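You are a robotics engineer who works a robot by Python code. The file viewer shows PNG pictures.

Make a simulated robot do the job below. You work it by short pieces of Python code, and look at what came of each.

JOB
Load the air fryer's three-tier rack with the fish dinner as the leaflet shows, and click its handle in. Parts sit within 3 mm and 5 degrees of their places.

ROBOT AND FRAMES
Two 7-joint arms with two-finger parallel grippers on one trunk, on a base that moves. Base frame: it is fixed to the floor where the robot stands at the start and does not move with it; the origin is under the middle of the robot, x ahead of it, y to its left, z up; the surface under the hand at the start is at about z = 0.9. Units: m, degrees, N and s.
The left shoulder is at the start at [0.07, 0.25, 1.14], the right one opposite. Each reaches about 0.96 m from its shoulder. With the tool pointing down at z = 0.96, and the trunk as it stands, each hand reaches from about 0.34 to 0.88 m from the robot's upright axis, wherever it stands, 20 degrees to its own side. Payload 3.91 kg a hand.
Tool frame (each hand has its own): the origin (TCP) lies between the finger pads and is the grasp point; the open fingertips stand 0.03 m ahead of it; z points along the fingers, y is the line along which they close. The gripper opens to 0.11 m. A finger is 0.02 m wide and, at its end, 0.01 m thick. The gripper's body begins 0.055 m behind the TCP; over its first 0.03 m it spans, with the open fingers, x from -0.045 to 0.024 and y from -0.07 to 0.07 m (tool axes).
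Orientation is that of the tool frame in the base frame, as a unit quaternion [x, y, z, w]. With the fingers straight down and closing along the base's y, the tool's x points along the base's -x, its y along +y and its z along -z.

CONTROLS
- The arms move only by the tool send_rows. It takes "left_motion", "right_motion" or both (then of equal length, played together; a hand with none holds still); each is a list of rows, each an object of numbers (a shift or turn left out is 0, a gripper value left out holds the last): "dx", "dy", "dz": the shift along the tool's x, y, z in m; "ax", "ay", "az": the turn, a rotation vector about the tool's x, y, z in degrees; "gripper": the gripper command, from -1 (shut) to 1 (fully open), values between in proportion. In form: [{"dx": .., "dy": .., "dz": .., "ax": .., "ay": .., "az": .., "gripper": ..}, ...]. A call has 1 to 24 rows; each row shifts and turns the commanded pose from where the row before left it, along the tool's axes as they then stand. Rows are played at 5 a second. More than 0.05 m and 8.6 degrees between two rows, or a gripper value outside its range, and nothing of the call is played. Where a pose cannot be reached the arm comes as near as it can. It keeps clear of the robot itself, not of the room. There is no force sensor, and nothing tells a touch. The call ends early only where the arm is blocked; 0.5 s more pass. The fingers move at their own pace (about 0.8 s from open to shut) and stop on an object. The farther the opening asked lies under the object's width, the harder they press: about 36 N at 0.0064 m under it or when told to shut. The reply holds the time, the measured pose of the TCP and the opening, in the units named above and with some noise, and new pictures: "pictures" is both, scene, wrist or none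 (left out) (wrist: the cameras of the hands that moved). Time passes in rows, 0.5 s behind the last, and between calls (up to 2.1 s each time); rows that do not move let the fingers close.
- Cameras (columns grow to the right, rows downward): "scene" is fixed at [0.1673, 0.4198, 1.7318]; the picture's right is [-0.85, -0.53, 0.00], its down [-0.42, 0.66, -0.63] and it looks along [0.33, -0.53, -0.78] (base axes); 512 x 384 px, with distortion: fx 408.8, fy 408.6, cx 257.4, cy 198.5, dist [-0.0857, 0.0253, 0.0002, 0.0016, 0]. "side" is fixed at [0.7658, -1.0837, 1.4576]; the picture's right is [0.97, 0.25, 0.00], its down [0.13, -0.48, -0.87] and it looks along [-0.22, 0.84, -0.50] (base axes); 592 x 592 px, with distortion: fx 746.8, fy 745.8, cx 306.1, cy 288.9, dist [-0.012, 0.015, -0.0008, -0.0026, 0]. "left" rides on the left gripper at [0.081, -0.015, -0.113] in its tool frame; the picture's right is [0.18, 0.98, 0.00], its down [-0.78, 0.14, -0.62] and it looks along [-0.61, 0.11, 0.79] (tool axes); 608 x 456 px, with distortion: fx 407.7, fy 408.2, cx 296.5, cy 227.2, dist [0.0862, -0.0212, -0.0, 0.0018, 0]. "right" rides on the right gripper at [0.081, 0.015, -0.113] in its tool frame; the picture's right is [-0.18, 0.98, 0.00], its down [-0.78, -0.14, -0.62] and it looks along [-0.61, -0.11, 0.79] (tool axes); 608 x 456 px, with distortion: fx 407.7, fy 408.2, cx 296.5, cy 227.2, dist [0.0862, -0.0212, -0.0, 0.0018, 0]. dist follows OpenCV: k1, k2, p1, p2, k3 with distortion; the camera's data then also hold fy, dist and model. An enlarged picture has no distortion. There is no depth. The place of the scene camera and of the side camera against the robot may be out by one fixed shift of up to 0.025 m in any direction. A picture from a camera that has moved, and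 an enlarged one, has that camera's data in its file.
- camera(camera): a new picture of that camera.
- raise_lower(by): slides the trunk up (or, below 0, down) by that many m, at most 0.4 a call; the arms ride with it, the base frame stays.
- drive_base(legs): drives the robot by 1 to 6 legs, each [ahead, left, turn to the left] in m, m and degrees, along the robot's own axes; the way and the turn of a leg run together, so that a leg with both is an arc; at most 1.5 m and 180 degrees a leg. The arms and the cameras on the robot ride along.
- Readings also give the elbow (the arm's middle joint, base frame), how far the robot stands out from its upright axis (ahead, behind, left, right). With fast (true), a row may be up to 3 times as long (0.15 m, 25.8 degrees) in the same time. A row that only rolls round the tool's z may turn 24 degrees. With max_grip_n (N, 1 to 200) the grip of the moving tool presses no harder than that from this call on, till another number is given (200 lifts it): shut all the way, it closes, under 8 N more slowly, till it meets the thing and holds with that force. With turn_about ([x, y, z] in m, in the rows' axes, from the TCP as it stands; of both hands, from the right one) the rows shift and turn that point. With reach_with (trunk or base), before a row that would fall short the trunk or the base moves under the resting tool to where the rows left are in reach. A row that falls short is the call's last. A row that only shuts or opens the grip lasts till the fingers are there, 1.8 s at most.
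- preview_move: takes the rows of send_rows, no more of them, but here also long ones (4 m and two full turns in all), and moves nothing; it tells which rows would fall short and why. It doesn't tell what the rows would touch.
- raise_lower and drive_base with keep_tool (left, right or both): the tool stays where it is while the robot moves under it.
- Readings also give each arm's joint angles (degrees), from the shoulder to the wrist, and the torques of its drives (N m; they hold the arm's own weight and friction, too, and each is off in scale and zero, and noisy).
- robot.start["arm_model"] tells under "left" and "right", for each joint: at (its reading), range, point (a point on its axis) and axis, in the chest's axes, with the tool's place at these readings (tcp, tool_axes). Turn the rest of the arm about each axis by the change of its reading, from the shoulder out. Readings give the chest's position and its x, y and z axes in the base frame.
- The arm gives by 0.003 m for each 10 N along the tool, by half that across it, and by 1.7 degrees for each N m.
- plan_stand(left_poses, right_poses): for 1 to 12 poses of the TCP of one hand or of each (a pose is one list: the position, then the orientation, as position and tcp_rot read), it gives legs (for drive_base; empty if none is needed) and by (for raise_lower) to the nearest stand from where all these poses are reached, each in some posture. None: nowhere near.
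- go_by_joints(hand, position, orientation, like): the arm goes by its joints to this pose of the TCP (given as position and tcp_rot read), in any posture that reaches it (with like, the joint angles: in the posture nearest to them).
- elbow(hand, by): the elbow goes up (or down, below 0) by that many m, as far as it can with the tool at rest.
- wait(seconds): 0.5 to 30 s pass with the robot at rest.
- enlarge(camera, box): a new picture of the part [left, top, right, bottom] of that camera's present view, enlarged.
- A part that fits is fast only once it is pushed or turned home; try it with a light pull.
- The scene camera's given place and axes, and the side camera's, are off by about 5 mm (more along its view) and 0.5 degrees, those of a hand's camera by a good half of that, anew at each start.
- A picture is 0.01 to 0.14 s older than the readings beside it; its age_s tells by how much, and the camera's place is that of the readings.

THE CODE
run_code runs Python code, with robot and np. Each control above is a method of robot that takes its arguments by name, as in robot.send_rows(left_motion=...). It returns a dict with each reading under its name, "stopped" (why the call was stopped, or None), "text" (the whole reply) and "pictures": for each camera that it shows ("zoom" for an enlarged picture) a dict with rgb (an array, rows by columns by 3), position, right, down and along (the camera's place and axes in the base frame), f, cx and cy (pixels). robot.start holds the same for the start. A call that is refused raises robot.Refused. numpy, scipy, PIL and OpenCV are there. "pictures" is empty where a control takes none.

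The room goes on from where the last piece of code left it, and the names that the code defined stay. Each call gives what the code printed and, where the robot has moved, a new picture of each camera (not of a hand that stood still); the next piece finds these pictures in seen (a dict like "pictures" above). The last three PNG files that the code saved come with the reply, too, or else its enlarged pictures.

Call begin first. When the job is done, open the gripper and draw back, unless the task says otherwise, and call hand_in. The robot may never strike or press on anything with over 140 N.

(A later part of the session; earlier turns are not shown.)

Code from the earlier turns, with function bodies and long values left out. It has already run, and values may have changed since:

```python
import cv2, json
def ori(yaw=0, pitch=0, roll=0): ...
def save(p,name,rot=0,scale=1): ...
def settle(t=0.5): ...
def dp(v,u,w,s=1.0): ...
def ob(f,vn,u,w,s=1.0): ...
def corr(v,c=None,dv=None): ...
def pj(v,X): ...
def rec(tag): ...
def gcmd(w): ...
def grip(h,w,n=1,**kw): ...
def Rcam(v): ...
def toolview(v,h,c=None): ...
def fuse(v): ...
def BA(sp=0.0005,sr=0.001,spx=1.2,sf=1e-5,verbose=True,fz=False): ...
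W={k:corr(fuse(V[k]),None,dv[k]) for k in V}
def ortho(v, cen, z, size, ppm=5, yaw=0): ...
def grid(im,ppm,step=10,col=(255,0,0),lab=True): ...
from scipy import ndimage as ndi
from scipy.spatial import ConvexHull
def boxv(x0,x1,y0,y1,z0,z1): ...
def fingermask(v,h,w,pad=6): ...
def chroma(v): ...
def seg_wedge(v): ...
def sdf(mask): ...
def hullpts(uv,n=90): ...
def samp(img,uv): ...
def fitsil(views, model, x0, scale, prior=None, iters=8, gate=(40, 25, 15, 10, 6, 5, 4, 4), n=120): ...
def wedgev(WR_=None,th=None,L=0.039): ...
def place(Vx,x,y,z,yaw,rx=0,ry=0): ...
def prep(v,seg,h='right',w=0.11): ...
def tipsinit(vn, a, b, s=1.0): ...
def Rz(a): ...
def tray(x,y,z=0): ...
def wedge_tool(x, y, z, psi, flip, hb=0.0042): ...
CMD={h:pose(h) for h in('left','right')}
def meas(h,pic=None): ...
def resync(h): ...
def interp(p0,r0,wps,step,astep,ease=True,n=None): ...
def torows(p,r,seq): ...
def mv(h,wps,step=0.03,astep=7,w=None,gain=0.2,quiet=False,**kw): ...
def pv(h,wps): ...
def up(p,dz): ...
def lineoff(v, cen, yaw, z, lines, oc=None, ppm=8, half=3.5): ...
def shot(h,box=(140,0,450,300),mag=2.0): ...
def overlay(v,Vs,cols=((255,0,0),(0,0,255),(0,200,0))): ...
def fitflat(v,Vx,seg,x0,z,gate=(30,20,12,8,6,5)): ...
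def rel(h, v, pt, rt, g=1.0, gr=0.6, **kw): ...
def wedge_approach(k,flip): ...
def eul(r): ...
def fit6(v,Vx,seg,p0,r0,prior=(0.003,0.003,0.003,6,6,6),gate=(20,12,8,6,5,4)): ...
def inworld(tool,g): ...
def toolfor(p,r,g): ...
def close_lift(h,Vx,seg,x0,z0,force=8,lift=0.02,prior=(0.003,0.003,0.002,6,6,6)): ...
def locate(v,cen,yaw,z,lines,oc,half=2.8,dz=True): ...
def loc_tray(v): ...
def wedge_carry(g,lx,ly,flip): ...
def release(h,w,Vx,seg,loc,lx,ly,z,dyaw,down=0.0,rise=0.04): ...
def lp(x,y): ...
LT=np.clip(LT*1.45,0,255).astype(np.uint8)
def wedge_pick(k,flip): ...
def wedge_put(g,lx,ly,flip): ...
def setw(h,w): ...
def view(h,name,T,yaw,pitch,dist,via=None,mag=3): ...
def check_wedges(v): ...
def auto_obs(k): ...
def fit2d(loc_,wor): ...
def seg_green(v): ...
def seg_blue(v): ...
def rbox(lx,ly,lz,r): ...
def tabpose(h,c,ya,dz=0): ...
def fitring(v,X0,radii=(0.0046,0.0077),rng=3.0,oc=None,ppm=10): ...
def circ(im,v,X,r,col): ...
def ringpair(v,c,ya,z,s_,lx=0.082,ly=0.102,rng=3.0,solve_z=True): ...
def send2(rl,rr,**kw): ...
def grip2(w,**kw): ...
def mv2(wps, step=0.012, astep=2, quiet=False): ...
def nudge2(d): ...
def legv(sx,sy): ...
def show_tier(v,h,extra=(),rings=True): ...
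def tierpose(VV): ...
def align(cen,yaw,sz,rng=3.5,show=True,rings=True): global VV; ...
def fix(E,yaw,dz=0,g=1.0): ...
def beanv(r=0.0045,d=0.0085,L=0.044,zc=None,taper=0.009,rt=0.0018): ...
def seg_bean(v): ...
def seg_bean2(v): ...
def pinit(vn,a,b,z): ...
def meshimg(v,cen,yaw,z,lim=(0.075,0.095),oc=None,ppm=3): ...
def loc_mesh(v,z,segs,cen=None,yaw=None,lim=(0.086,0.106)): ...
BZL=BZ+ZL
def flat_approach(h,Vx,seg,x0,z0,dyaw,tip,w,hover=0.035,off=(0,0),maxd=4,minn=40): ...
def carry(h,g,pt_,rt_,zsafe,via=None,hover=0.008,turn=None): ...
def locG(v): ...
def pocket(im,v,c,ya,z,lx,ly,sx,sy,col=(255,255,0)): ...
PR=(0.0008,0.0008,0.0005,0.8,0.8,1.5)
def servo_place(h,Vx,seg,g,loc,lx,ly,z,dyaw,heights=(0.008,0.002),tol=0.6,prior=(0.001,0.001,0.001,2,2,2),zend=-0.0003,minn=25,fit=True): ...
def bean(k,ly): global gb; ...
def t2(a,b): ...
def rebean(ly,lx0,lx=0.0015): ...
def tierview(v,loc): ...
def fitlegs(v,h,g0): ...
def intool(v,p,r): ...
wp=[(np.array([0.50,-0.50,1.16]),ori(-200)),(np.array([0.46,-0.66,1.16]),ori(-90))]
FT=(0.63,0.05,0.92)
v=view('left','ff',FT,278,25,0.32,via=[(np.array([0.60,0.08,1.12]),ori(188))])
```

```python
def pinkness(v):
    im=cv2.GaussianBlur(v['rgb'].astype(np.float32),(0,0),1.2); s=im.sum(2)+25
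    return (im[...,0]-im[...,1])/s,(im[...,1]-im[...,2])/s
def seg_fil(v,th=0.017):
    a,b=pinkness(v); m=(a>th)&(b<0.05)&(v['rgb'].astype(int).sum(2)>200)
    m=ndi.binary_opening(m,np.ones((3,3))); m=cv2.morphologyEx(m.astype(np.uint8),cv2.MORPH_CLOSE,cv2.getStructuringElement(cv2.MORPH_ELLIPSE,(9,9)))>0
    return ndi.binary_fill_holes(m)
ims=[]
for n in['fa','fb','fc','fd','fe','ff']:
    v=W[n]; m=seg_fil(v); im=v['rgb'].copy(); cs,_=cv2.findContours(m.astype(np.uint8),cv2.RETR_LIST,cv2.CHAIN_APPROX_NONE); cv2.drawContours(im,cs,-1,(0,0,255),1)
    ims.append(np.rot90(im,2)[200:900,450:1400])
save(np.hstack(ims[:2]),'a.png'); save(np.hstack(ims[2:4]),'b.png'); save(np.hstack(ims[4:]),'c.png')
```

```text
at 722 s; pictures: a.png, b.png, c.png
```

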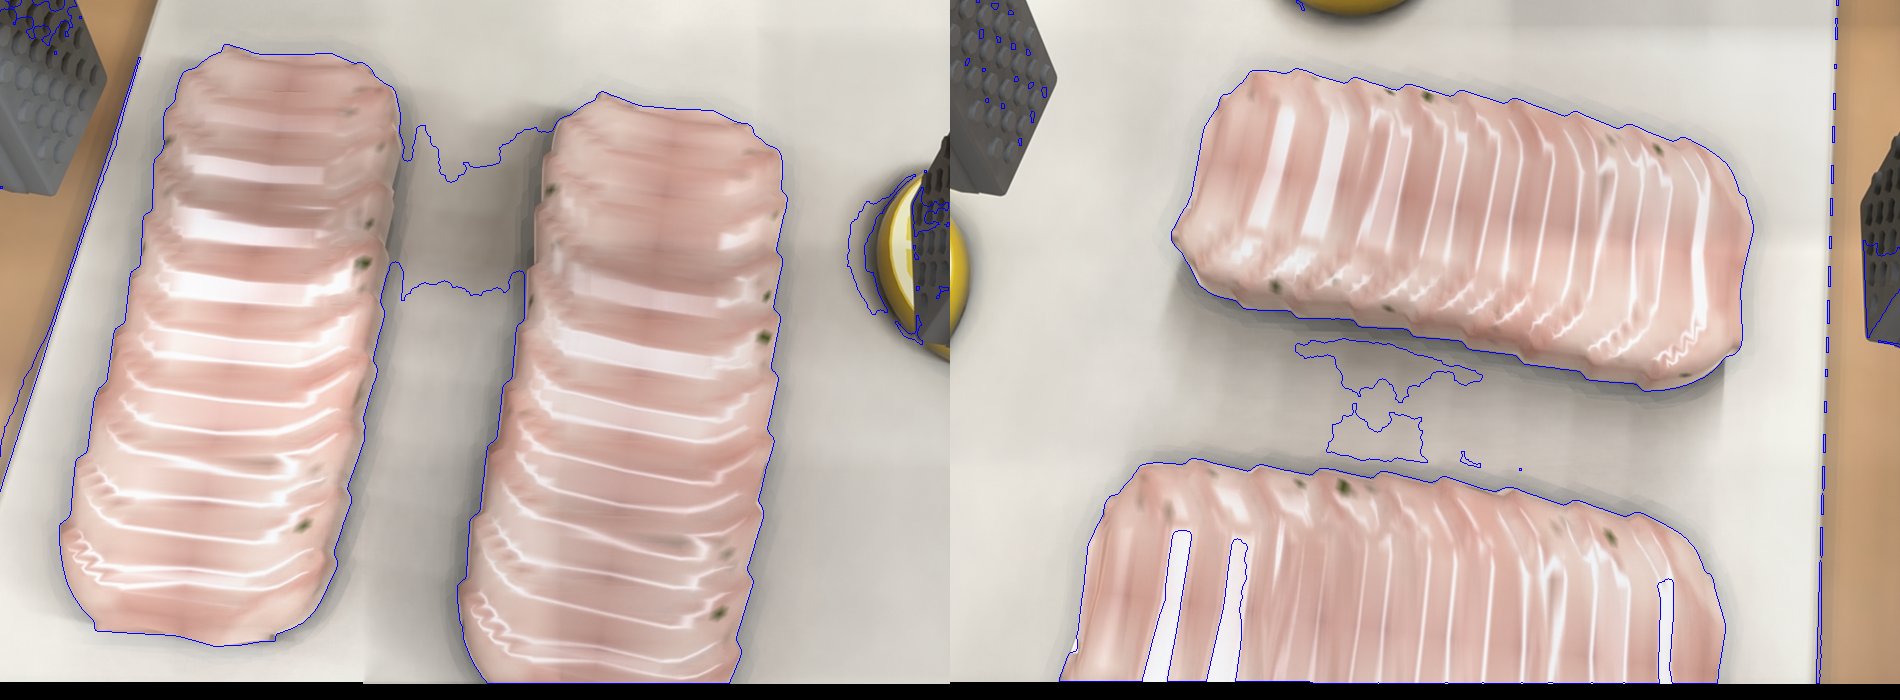

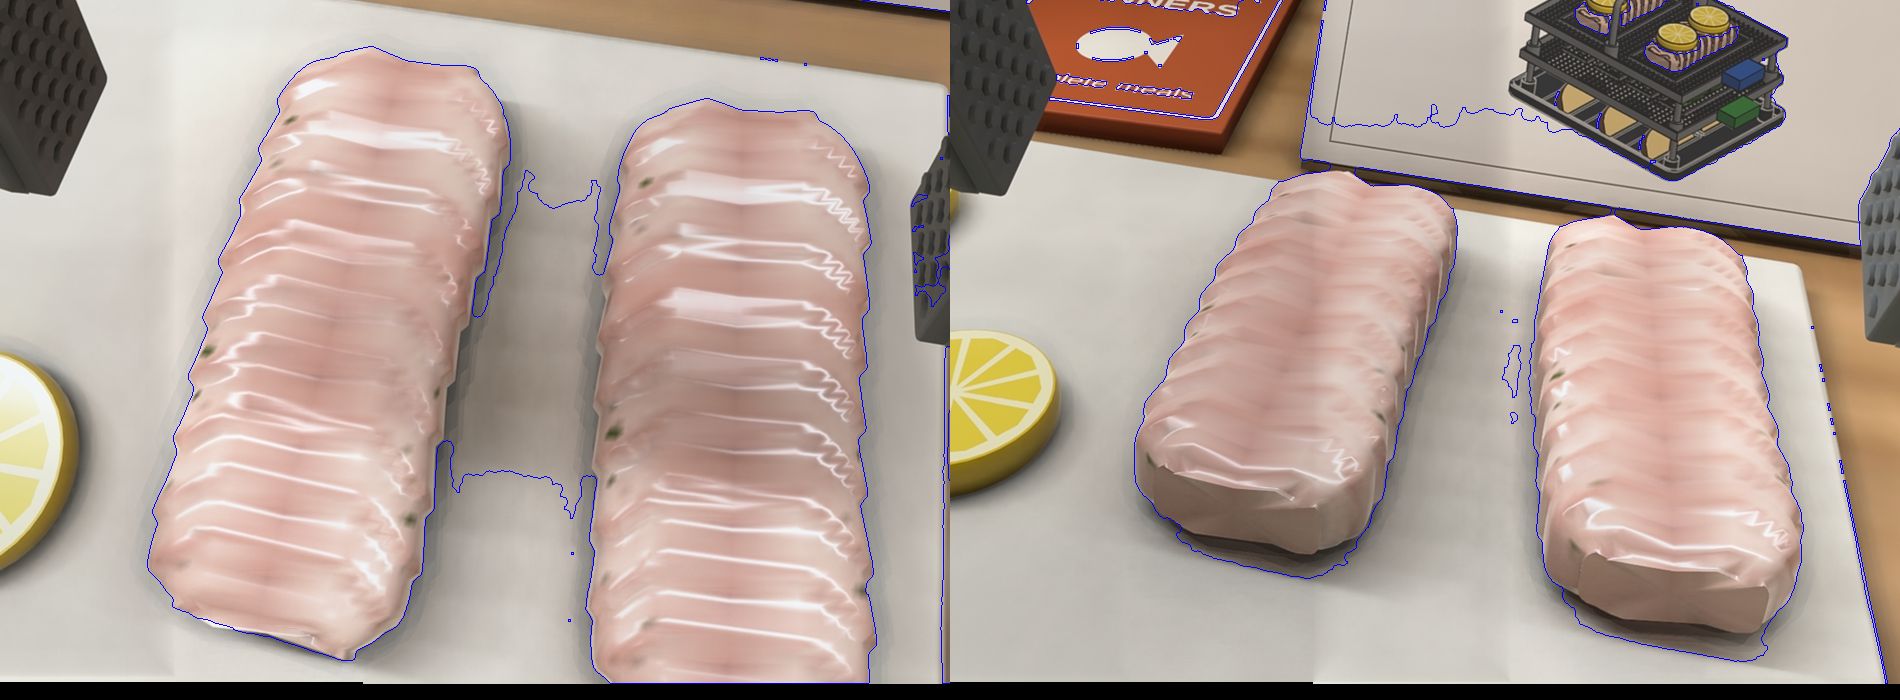

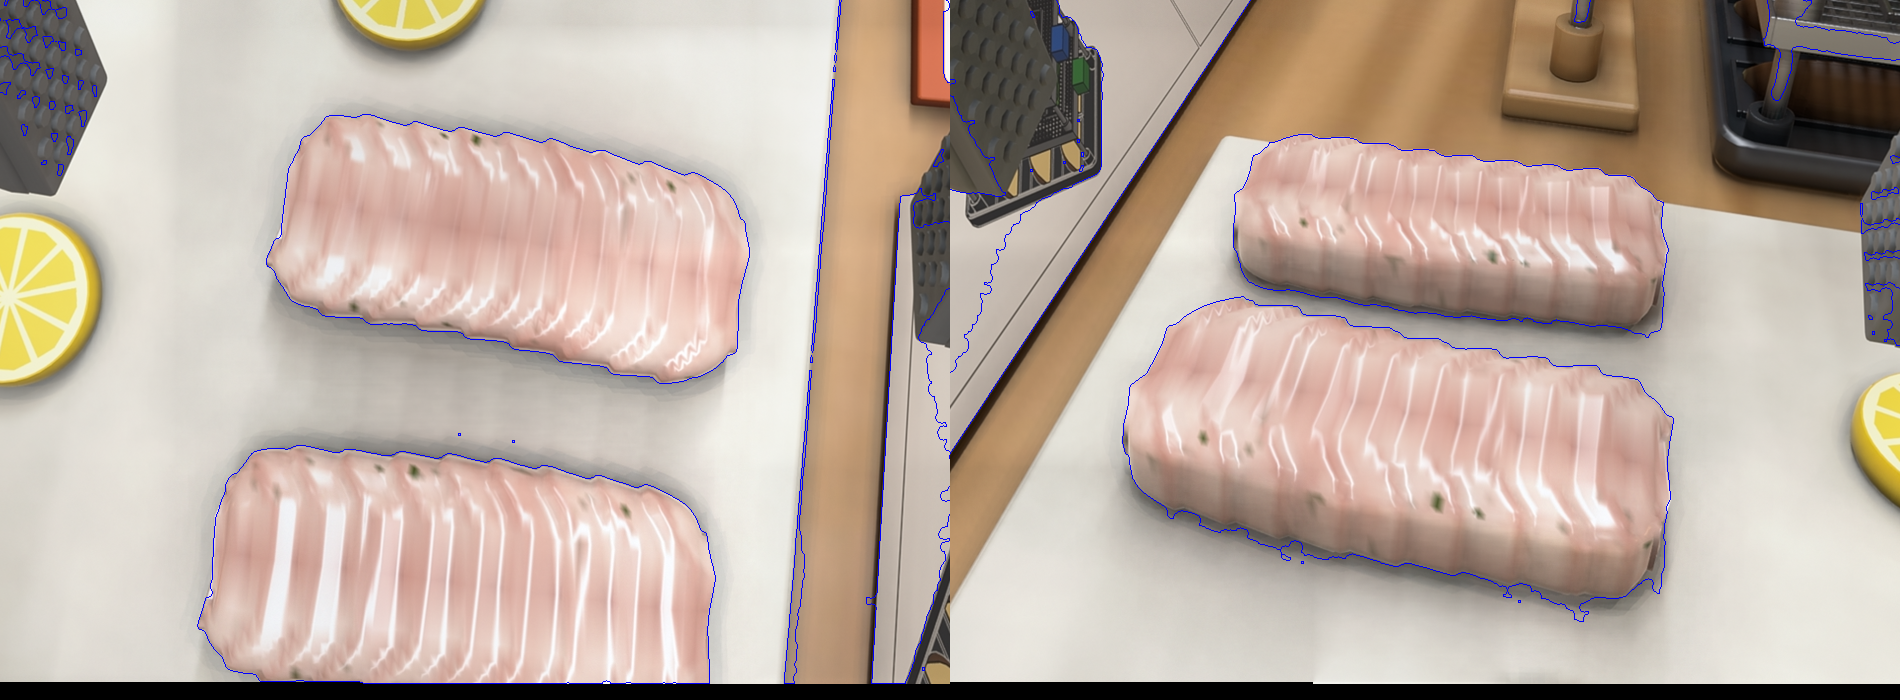

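```python
def seg_fil(v,th=0.027):
    a,b=pinkness(v); m=(a>th)&(b<0.05)&(v['rgb'].astype(int).sum(2)>200)
    m=ndi.binary_opening(m,np.ones((3,3))); m=cv2.morphologyEx(m.astype(np.uint8),cv2.MORPH_CLOSE,cv2.getStructuringElement(cv2.MORPH_ELLIPSE,(13,13)))>0
    return ndi.binary_fill_holes(m)
FN=['fa','fb','fc','fd','fe','ff']
SD={}
for n in FN:
    v=W[n]; m=seg_fil(v); bl=cv2.dilate((v['rgb'].max(2)==0).astype(np.uint8),np.ones((9,9),np.uint8))>0
    SD[n]=sdf(ndi.binary_fill_holes(m|bl)&(m|bl|~ndi.binary_fill_holes(bl)) if 0 else (m|bl))
def carve(c,yaw,tol=1.0):
    gx,gy,gz=np.meshgrid(np.arange(-68,68.1,0.8),np.arange(-34,34.1,0.8),np.arange(0,40,0.8),indexing='ij'); L=np.c_[gx.ravel(),gy.ravel(),gz.ravel()]/1000
    P=Rz(yaw).apply(L)+np.r_[c,BZL]; ok=np.ones(len(P),bool)
    for n in FN:
        uv=pj(W[n],P); H_,W_=SD[n].shape; ins=(uv[:,0]>1)&(uv[:,0]<W_-2)&(uv[:,1]>1)&(uv[:,1]<H_-2)
        d=SD[n][np.clip(np.round(uv[:,1]).astype(int),0,H_-1),np.clip(np.round(uv[:,0]).astype(int),0,W_-1)]
        ok&=(d<tol)|~ins
    return L,ok.reshape(gx.shape)
for c,ya,nm in(((0.628,0.090),9,'a.png'),((0.635,0.012),12,'b.png')):
    L,ok=carve(c,ya); hm=(ok*np.arange(ok.shape[2])[None,None,:]*0.8).max(2)
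    X=L[ok.ravel()]; print(X.min(0),X.max(0))
    top=cv2.applyColorMap(np.uint8(np.clip(hm[::-1,::-1]*7,0,255)),cv2.COLORMAP_JET)[...,::-1]
    s1=np.uint8(ok.any(1)[::-1,:]*255); s2=np.uint8(ok[60:110].any(0)[::-1].T[::-1]*255)
    im=np.hstack([top,np.dstack([s1]*3),np.dstack([np.vstack([s2,np.zeros((top.shape[0]-s2.shape[0],s2.shape[1]),np.uint8)])]*3)])
    save(im,nm,0,4)
    print([round(hm[i,35:50].max(),1) for i in range(10,165,10)])
```

```text
[-0.0648 -0.034   0.    ] [0.0608 0.0196 0.0392]
[np.float64(24.0), np.float64(39.2), np.float64(39.2), np.float64(39.2), np.float64(39.2), np.float64(39.2), np.float64(39.2), np.float64(39.2), np.float64(39.2), np.float64(39.2), np.float64(39.2), np.float64(37.6), np.float64(32.8), np.float64(28.0), np.float64(23.2), np.float64(8.0)]
[-0.0624 -0.034   0.    ] [0.0624 0.014  0.0392]
[np.float64(0.8), np.float64(34.4), np.float64(39.2), np.float64(39.2), np.float64(39.2), np.float64(39.2), np.float64(39.2), np.float64(39.2), np.float64(39.2), np.float64(39.2), np.float64(39.2), np.float64(39.2), np.float64(35.2), np.float64(30.4), np.float64(25.6), np.float64(20.0)]
at 722 s; pictures: a.png, b.png
```

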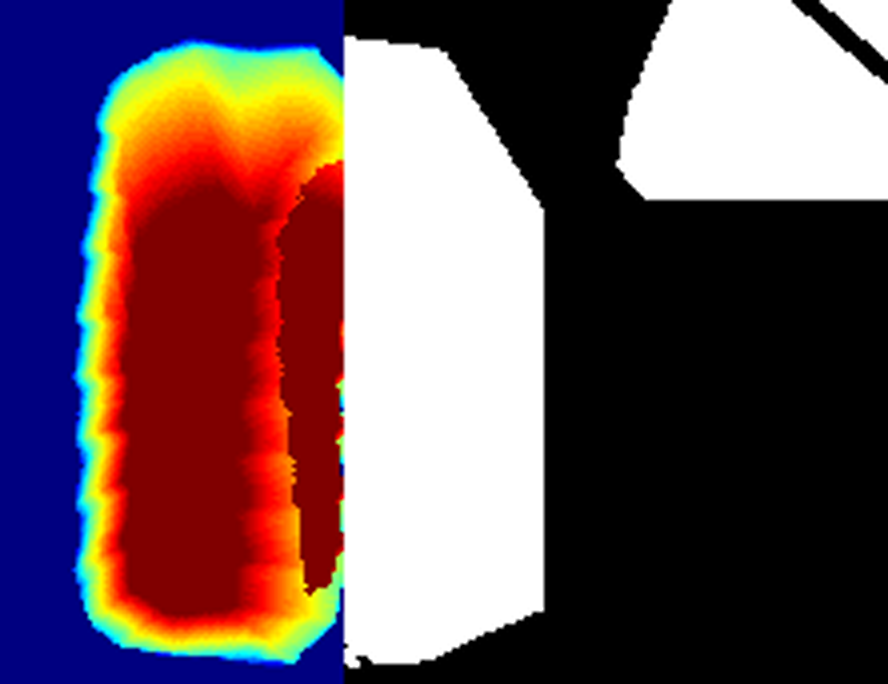

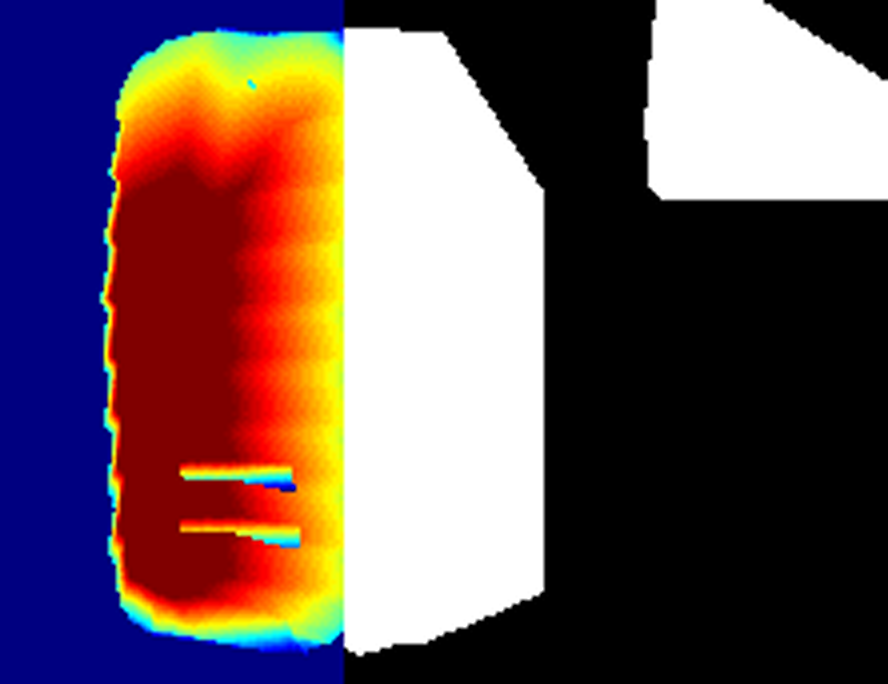

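```python
im=cv2.GaussianBlur(LT.astype(np.float32),(0,0),1.2); m=((im[...,0]-im[...,2])>28)&(im[...,0]>150)&((im[...,1]-im[...,2])<36)&((im[...,0]-im[...,1])>20)
outs=[]
for cx in(554,1151.5):
    mm=np.zeros_like(m); mm[255:990,int(cx)-175:int(cx)+175]=m[255:990,int(cx)-175:int(cx)+175]; mm=ndi.binary_opening(mm,np.ones((4,4)))
    ii,jj=np.nonzero(mm); P=np.c_[-(ii-625)/5.97,-(jj-cx)/5.97]; hv=P[ConvexHull(P).vertices]; outs.append(hv); print(hv.min(0),hv.max(0))
show=LT.copy()
for cx,hv in zip((554,1151.5),outs): cv2.polylines(show,[np.int32(np.c_[cx-hv[:,1]*5.97,625-hv[:,0]*5.97])],True,(0,0,255),1)
save(show[200:1050,330:1380],'a.png')
OUT=outs[0]/1000
def filmodel(q):
    # q: H, sx0,sy0 (foot), sx1,sy1 (0.2H), sx2,sy2(0.5H), sx3,sy3 (0.8H), sx4,sy4 (top)
    return np.vstack([np.c_[OUT*q[1+2*i:3+2*i],np.full(len(OUT),f*q[0])] for i,f in enumerate((0,0.2,0.5,0.8,1.0))])
q0=np.array([0.026,0.94,0.85,1,1,1.01,1.03,0.98,0.95,0.9,0.7])
VS=[prep(W[n],seg_fil,'left',0.11) for n in FN]
FX={}
for nm,x0 in(('F2',[0.629,0.081,7]),('F1',[0.638,-0.001,12])):
    x,info=fitsil(VS,lambda x:place(filmodel(q0),x[0],x[1],BZL,x[2]),x0,[1e-3,1e-3,1]); print(nm,x,info)
    x,info=fitsil(VS,lambda x:place(filmodel(x[3:]),x[0],x[1],BZL,x[2]),np.r_[x,q0],[1e-3,1e-3,1,1e-3]+[0.01]*10,prior=[1,1,100,0.003]+[0.01,0.02]*5,gate=(15,10,8,6,5,4)); print(nm,x,info); FX[nm]=x
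ims=[np.rot90(overlay(W[n],[place(filmodel(x[3:]),x[0],x[1],BZL,x[2]) for x in FX.values()]),2)[200:900,450:1400] for n in FN]
save(np.vstack([np.hstack(ims[:2]),np.hstack(ims[2:4])]),'b.png'); save(np.hstack(ims[4:]),'c.png')
```

```text
[-59.799  -25.9631] [60.804  26.6332]
[-59.464  -26.0469] [60.6365 26.5494]
F2 [0.6269 0.0803 5.9928] {'n': 524, 'of': 720, 'med': 1.65}
F2 [0.627  0.0802 6.2435 0.0243 0.9386 0.8814 1.0097 1.0108 1.0164 1.0416
 0.9909 0.9881 0.8948 0.701 ] {'n': 582, 'of': 720, 'med': 1.55}
F1 [ 0.6385 -0.0011 11.4797] {'n': 413, 'of': 720, 'med': 1.74}
F1 [ 0.6387 -0.001  11.4016  0.0241  0.9414  0.8785  1.0105  1.0053  1.008
  1.0222  0.9962  1.0015  0.9004  0.6997] {'n': 495, 'of': 720, 'med': 1.49}
at 722 s; pictures: a.png, b.png, c.png
```

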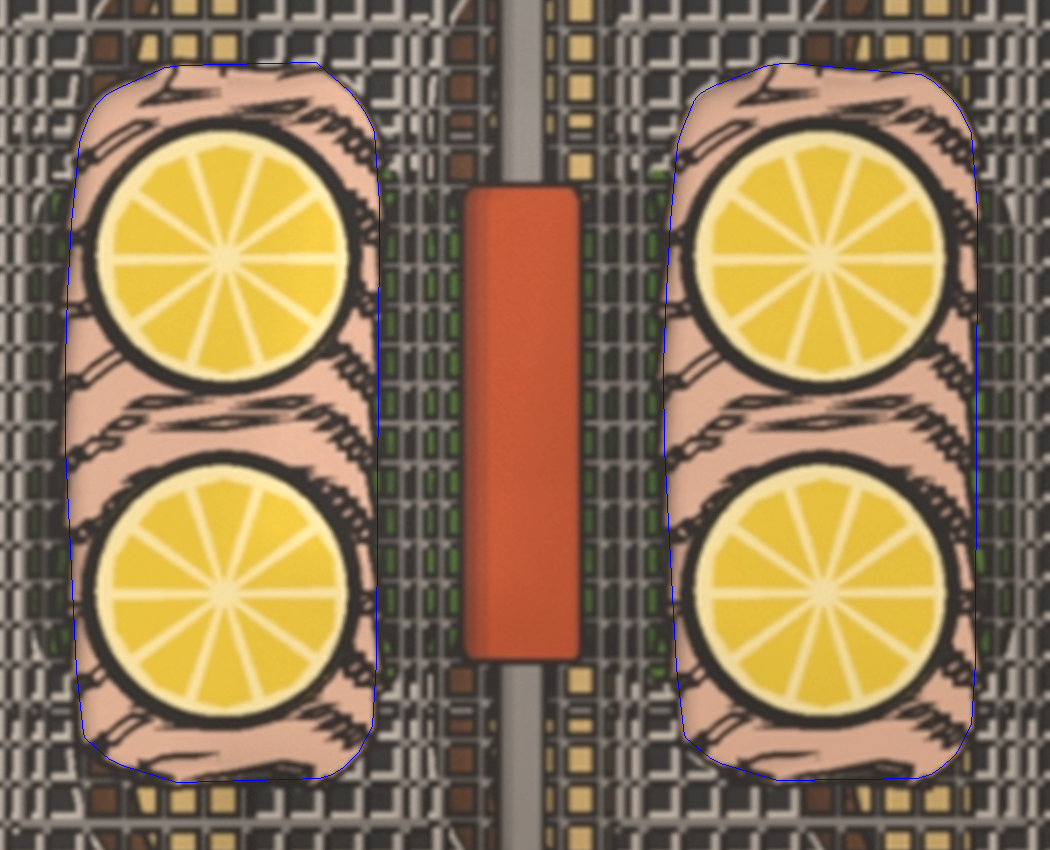

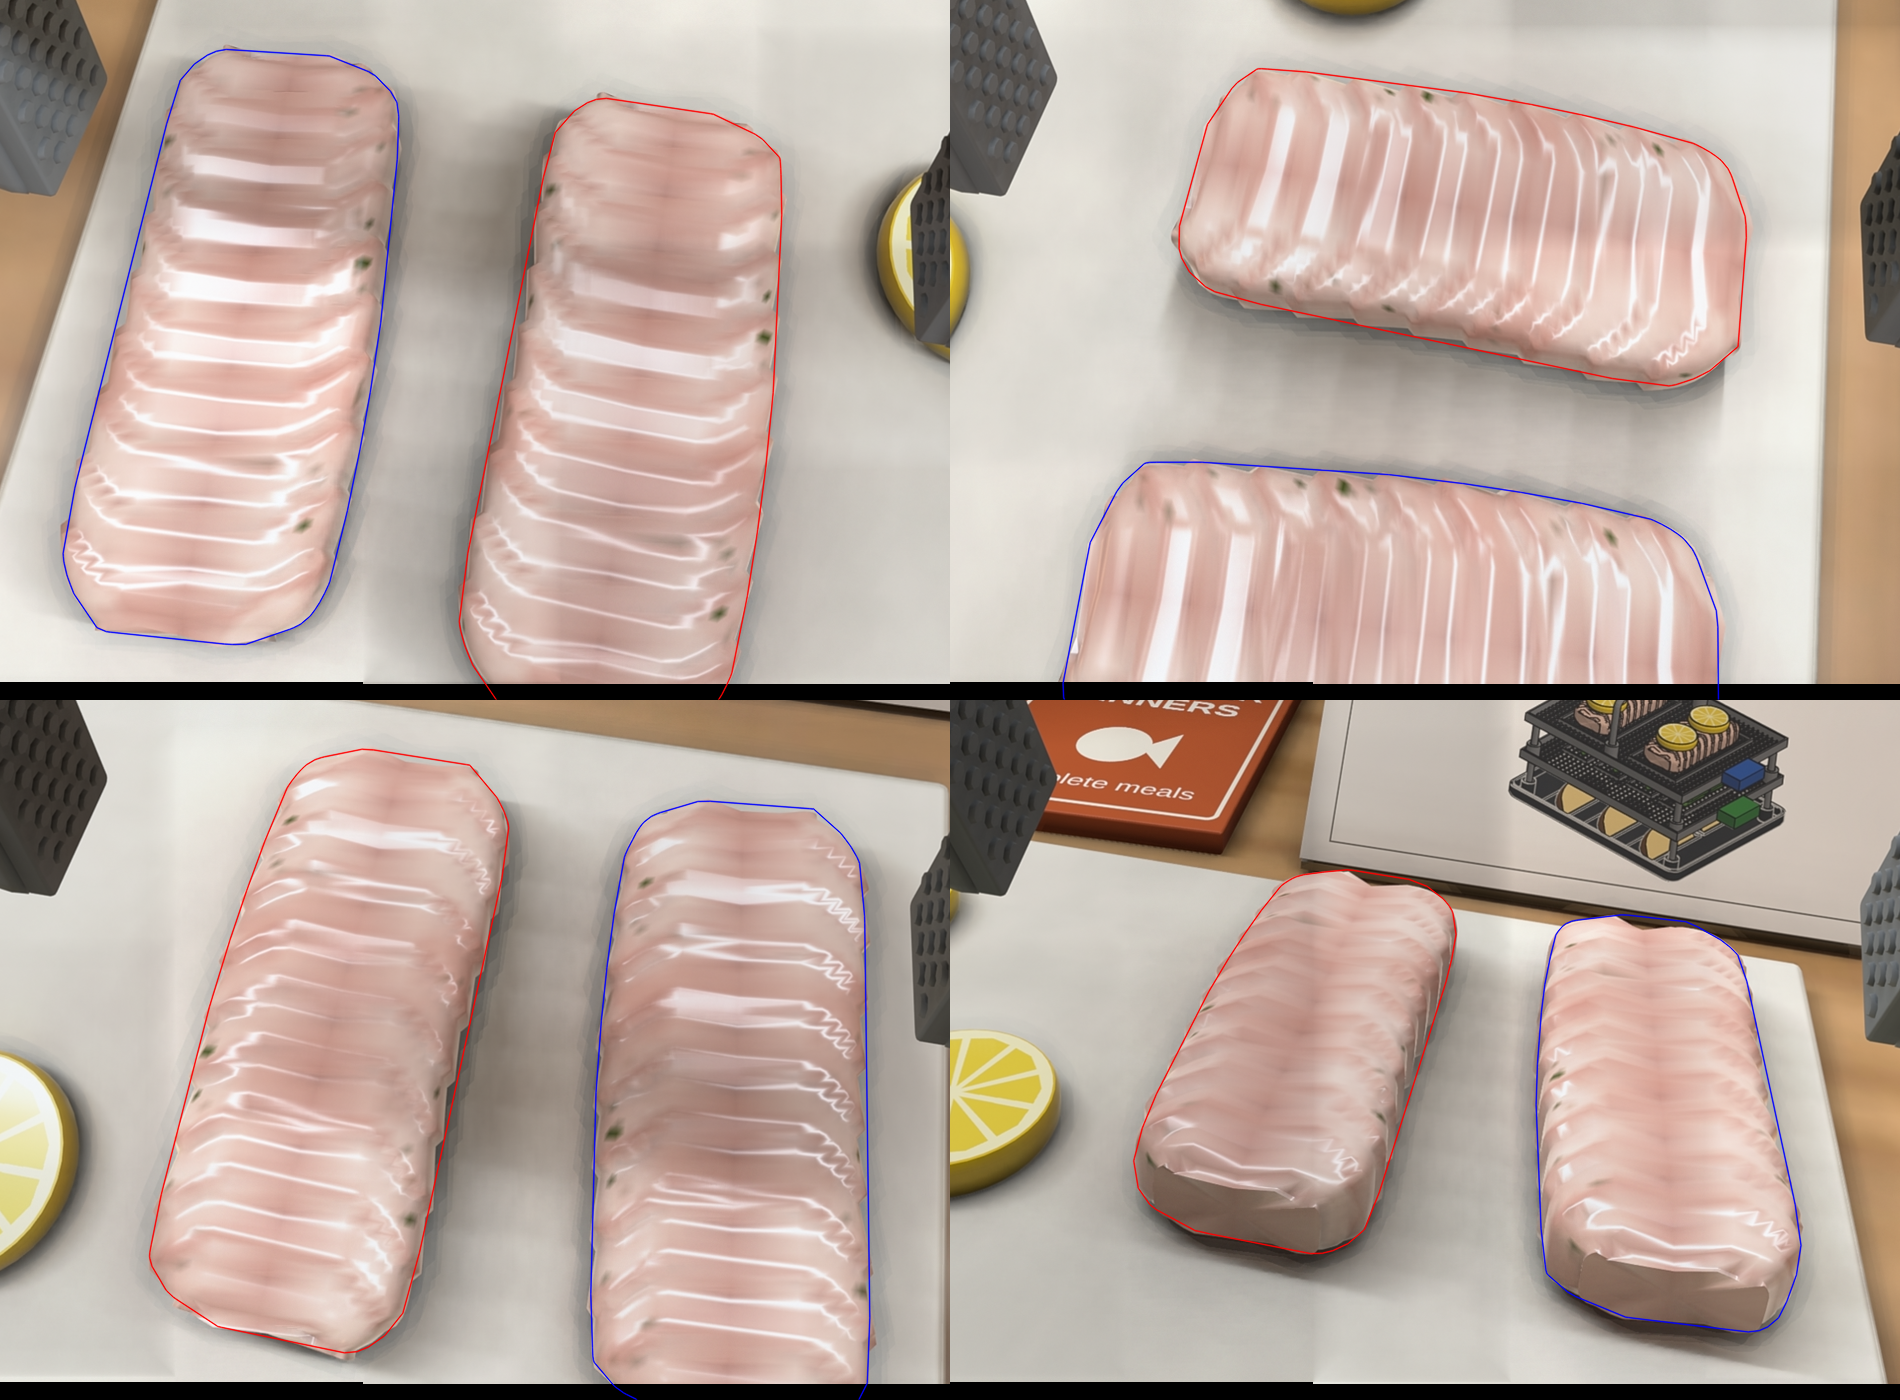

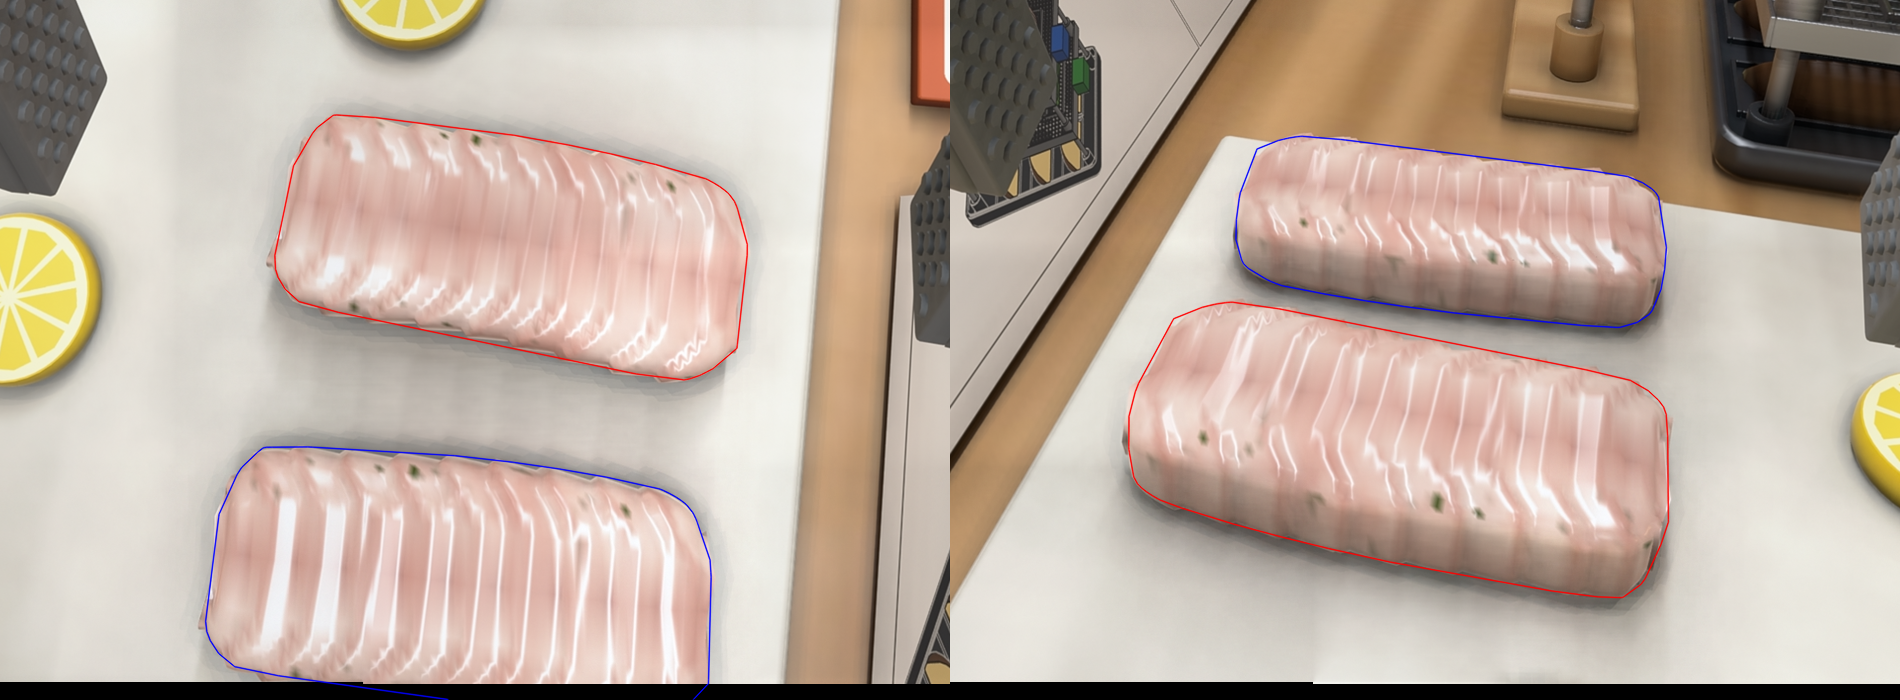

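```python
VF=filmodel((FX['F1'][3:]+FX['F2'][3:])/2); VF=VF[ConvexHull(VF).vertices]
BMZ=1.0022
def seg_lem(v):
    im=chroma(v); s=im.sum(2)+25; m=((im[...,1]-im[...,2])/s>0.09)&((im[...,0]-im[...,1])/s<0.075)&((im[...,0]-im[...,1])/s>-0.02)
    m=ndi.binary_opening(m,np.ones((3,3))); return ndi.binary_fill_holes(cv2.morphologyEx(m.astype(np.uint8),cv2.MORPH_CLOSE,cv2.getStructuringElement(cv2.MORPH_ELLIPSE,(5,5)))>0)
def locB0(v): return loc_mesh(v,BMZ,[seg_blue])
BT=tray(0,0,BMZ)
v=view('left','ba',BT,188,-8,0.30,via=[(np.array([0.56,0.05,1.16]),ori(230))])
c,ya,dz,li=locB0(v); print(c,ya,dz,li)
im=v['rgb'].copy()
for s_ in(1,-1): pocket(im,v,c,ya,BMZ+dz+0.004,0,s_*0.05,0.134,0.067); circ(im,v,np.r_[c,BMZ+dz+0.0145]+Rz(ya).apply([s_*0.078,0,0]),0.0077,(255,0,0))
save(im,'a.png',2)
v=view('left','bb',BT,278,15,0.28)
c,ya,dz,li=locB0(v); print(c,ya,dz,li)
im=v['rgb'].copy()
for s_ in(1,-1): pocket(im,v,c,ya,BMZ+dz+0.004,0,s_*0.05,0.134,0.067); circ(im,v,np.r_[c,BMZ+dz+0.0145]+Rz(ya).apply([s_*0.078,0,0]),0.0077,(255,0,0))
save(im,'b.png',2)
```

```text
left at [ 0.4949 -0.2168  1.1679] err [-2.  -0.8 -1. ] [-0.18 -0.17  0.12] w 0.1095 j [ 131   38 -105  112  -64   87   78]
[ 0.4868 -0.2243] 8.37460033402475 0.001149088499762085 (array([-0.86, -1.07,  0.07,  1.15]), np.float64(0.49), 31166)
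left at [ 0.4755 -0.1612  1.1379] err [1.1 0.7 2.1] [ 0.1  -0.25  0.01] w 0.1095 j [ 138   51 -119  118  -54   73  155]
[ 0.4869 -0.2233] 8.366420880818442 0.0010294542366766281 (array([-0.59, -0.17,  0.07,  1.03]), np.float64(0.54), 29820)
at 732 s; pictures: scene, left, side, a.png, b.png
```

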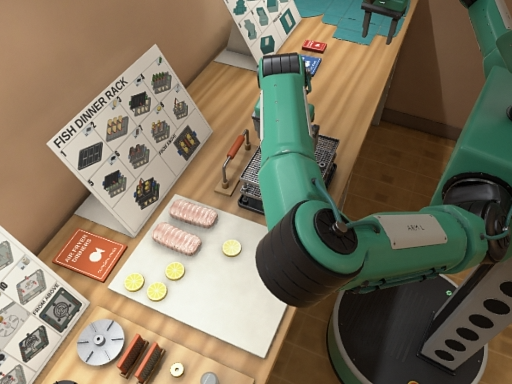

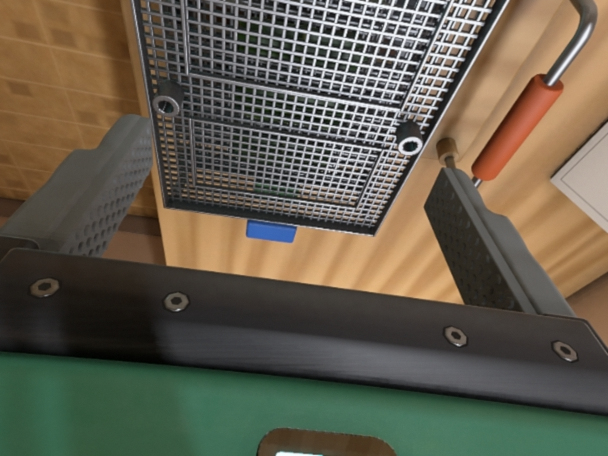

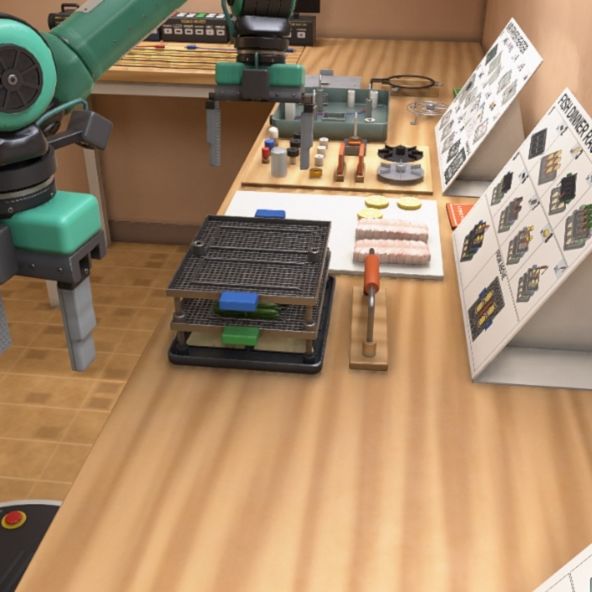

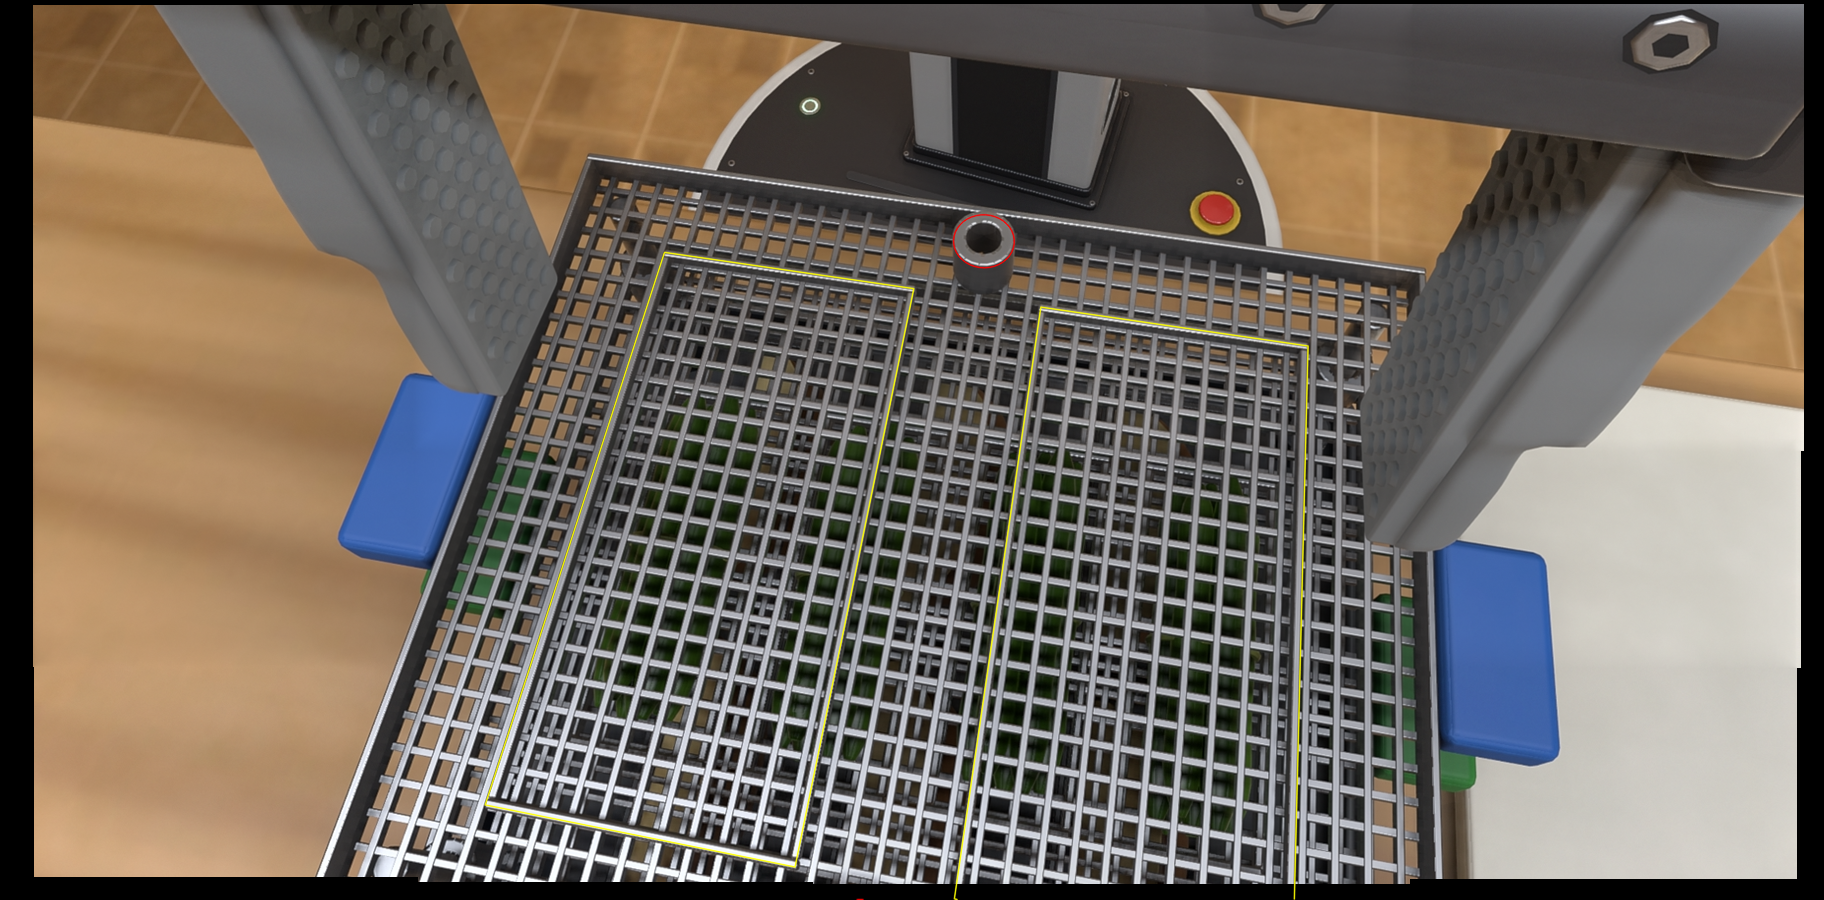

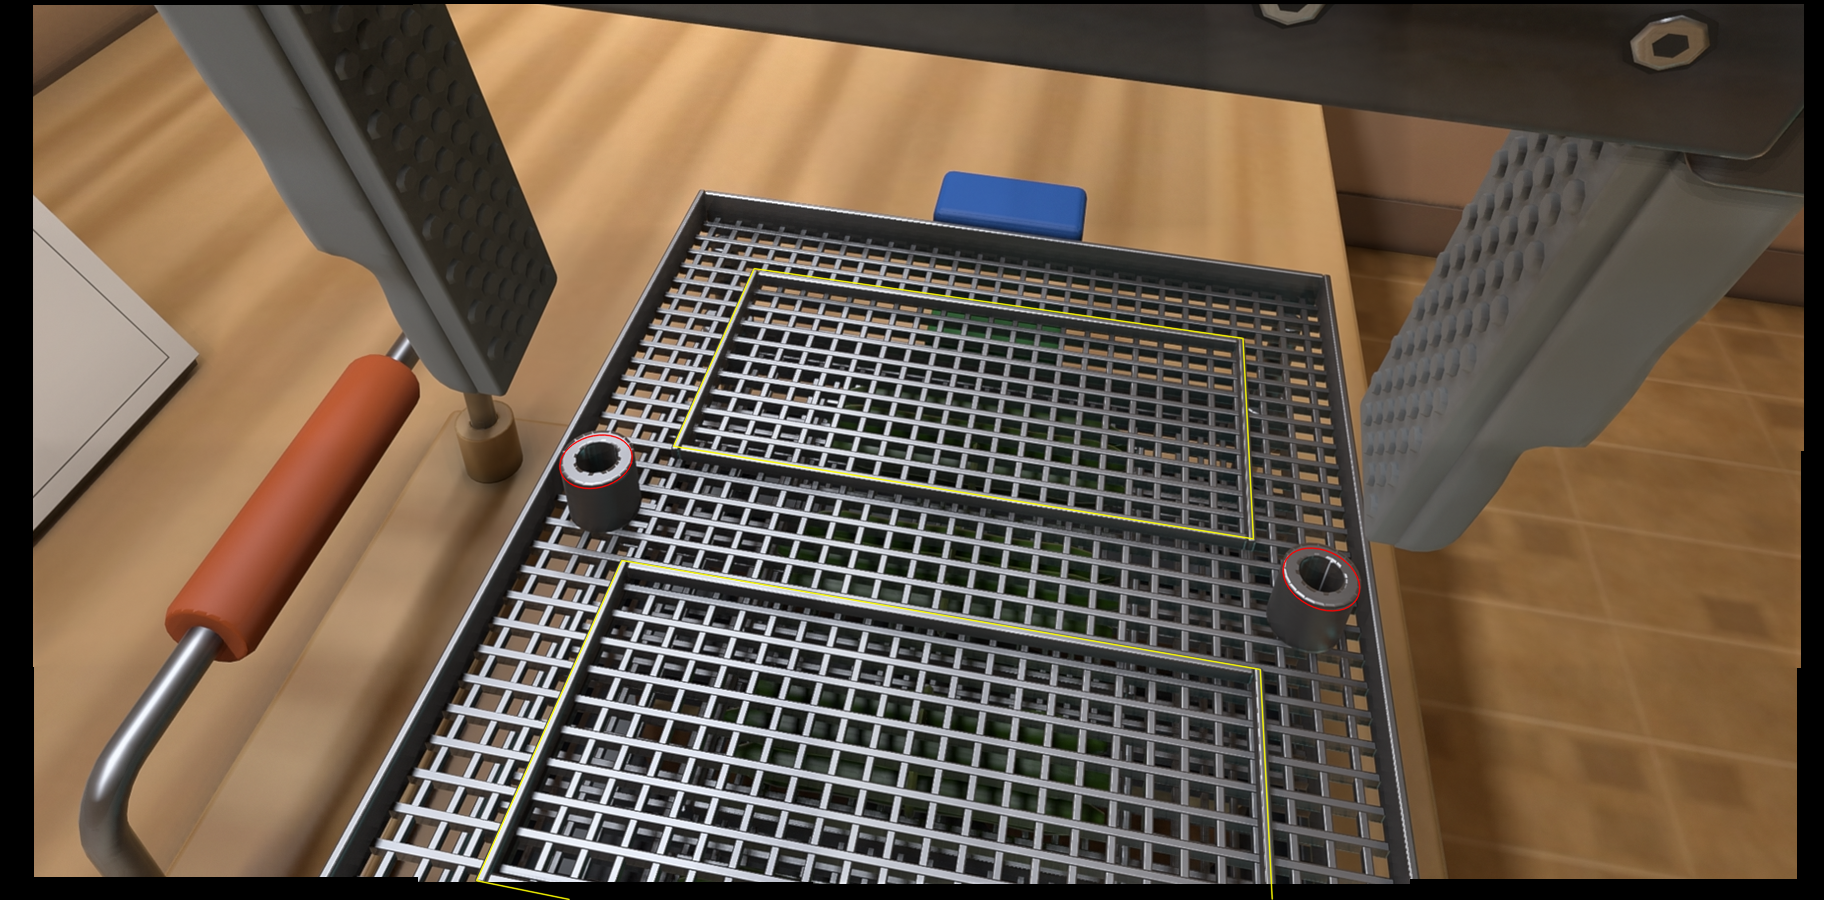

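```python
BMZ=1.0032; BCEN=np.array([0.4869,-0.2237])
def locB(v): return loc_mesh(v,BMZ,[seg_fil_big,seg_lem,seg_blue],BCEN,8.35)
def seg_fil_big(v): return ndi.binary_opening(seg_fil2(v),np.ones((15,15)))
def seg_fil2(v,th=0.03):
    a,b=pinkness(v); m=(a>th)&(b<0.045)&(v['rgb'].astype(int).sum(2)>230)
    m=cv2.morphologyEx(m.astype(np.uint8),cv2.MORPH_OPEN,cv2.getStructuringElement(cv2.MORPH_ELLIPSE,(5,5))); m=cv2.morphologyEx(m,cv2.MORPH_CLOSE,cv2.getStructuringElement(cv2.MORPH_ELLIPSE,(9,9)))>0
    return ndi.binary_fill_holes(m)
mv('left',[(np.array([0.56,-0.06,1.14]),ori(220)),(np.array([0.63,0.0,1.08]),ori(191))])
setw('left',0.068)
xF=flat_approach('left',VF,seg_fil,FX['F1'][:3],BZL,180,0.007,0.068)
```

```text
left at [0.6299 0.0015 1.0794] err [-0.1  1.5 -0.6] [ 0.2   0.12 -0.03] w 0.1095 j [ 120   50 -116   88  -72   89   44]
left at [0.6399 0.0013 0.9809] err [ 1.2  2.3 -1.6] [0.07 0.05 0.06] w 0.0679 j [ 113   50 -119   89  -75   80   46]
hover [ 0.6393 -0.     11.0151] {'n': 90, 'of': 120, 'med': 1.68} [ 0.5971  0.9297 -0.3865]
left at [ 0.6401 -0.0025  0.9476] err [ 0.8 -2.5  0.1] [-0.01  0.18 -0.02] w 0.0679 j [ 110   50 -119   89  -77   77   46]
down [ 0.6391 -0.0013 10.9546] {'n': 59, 'of': 120, 'med': 1.95} tool off [ 0.7 -1.   0.1]
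at 741 s; pictures: scene, left, side, a.png
```

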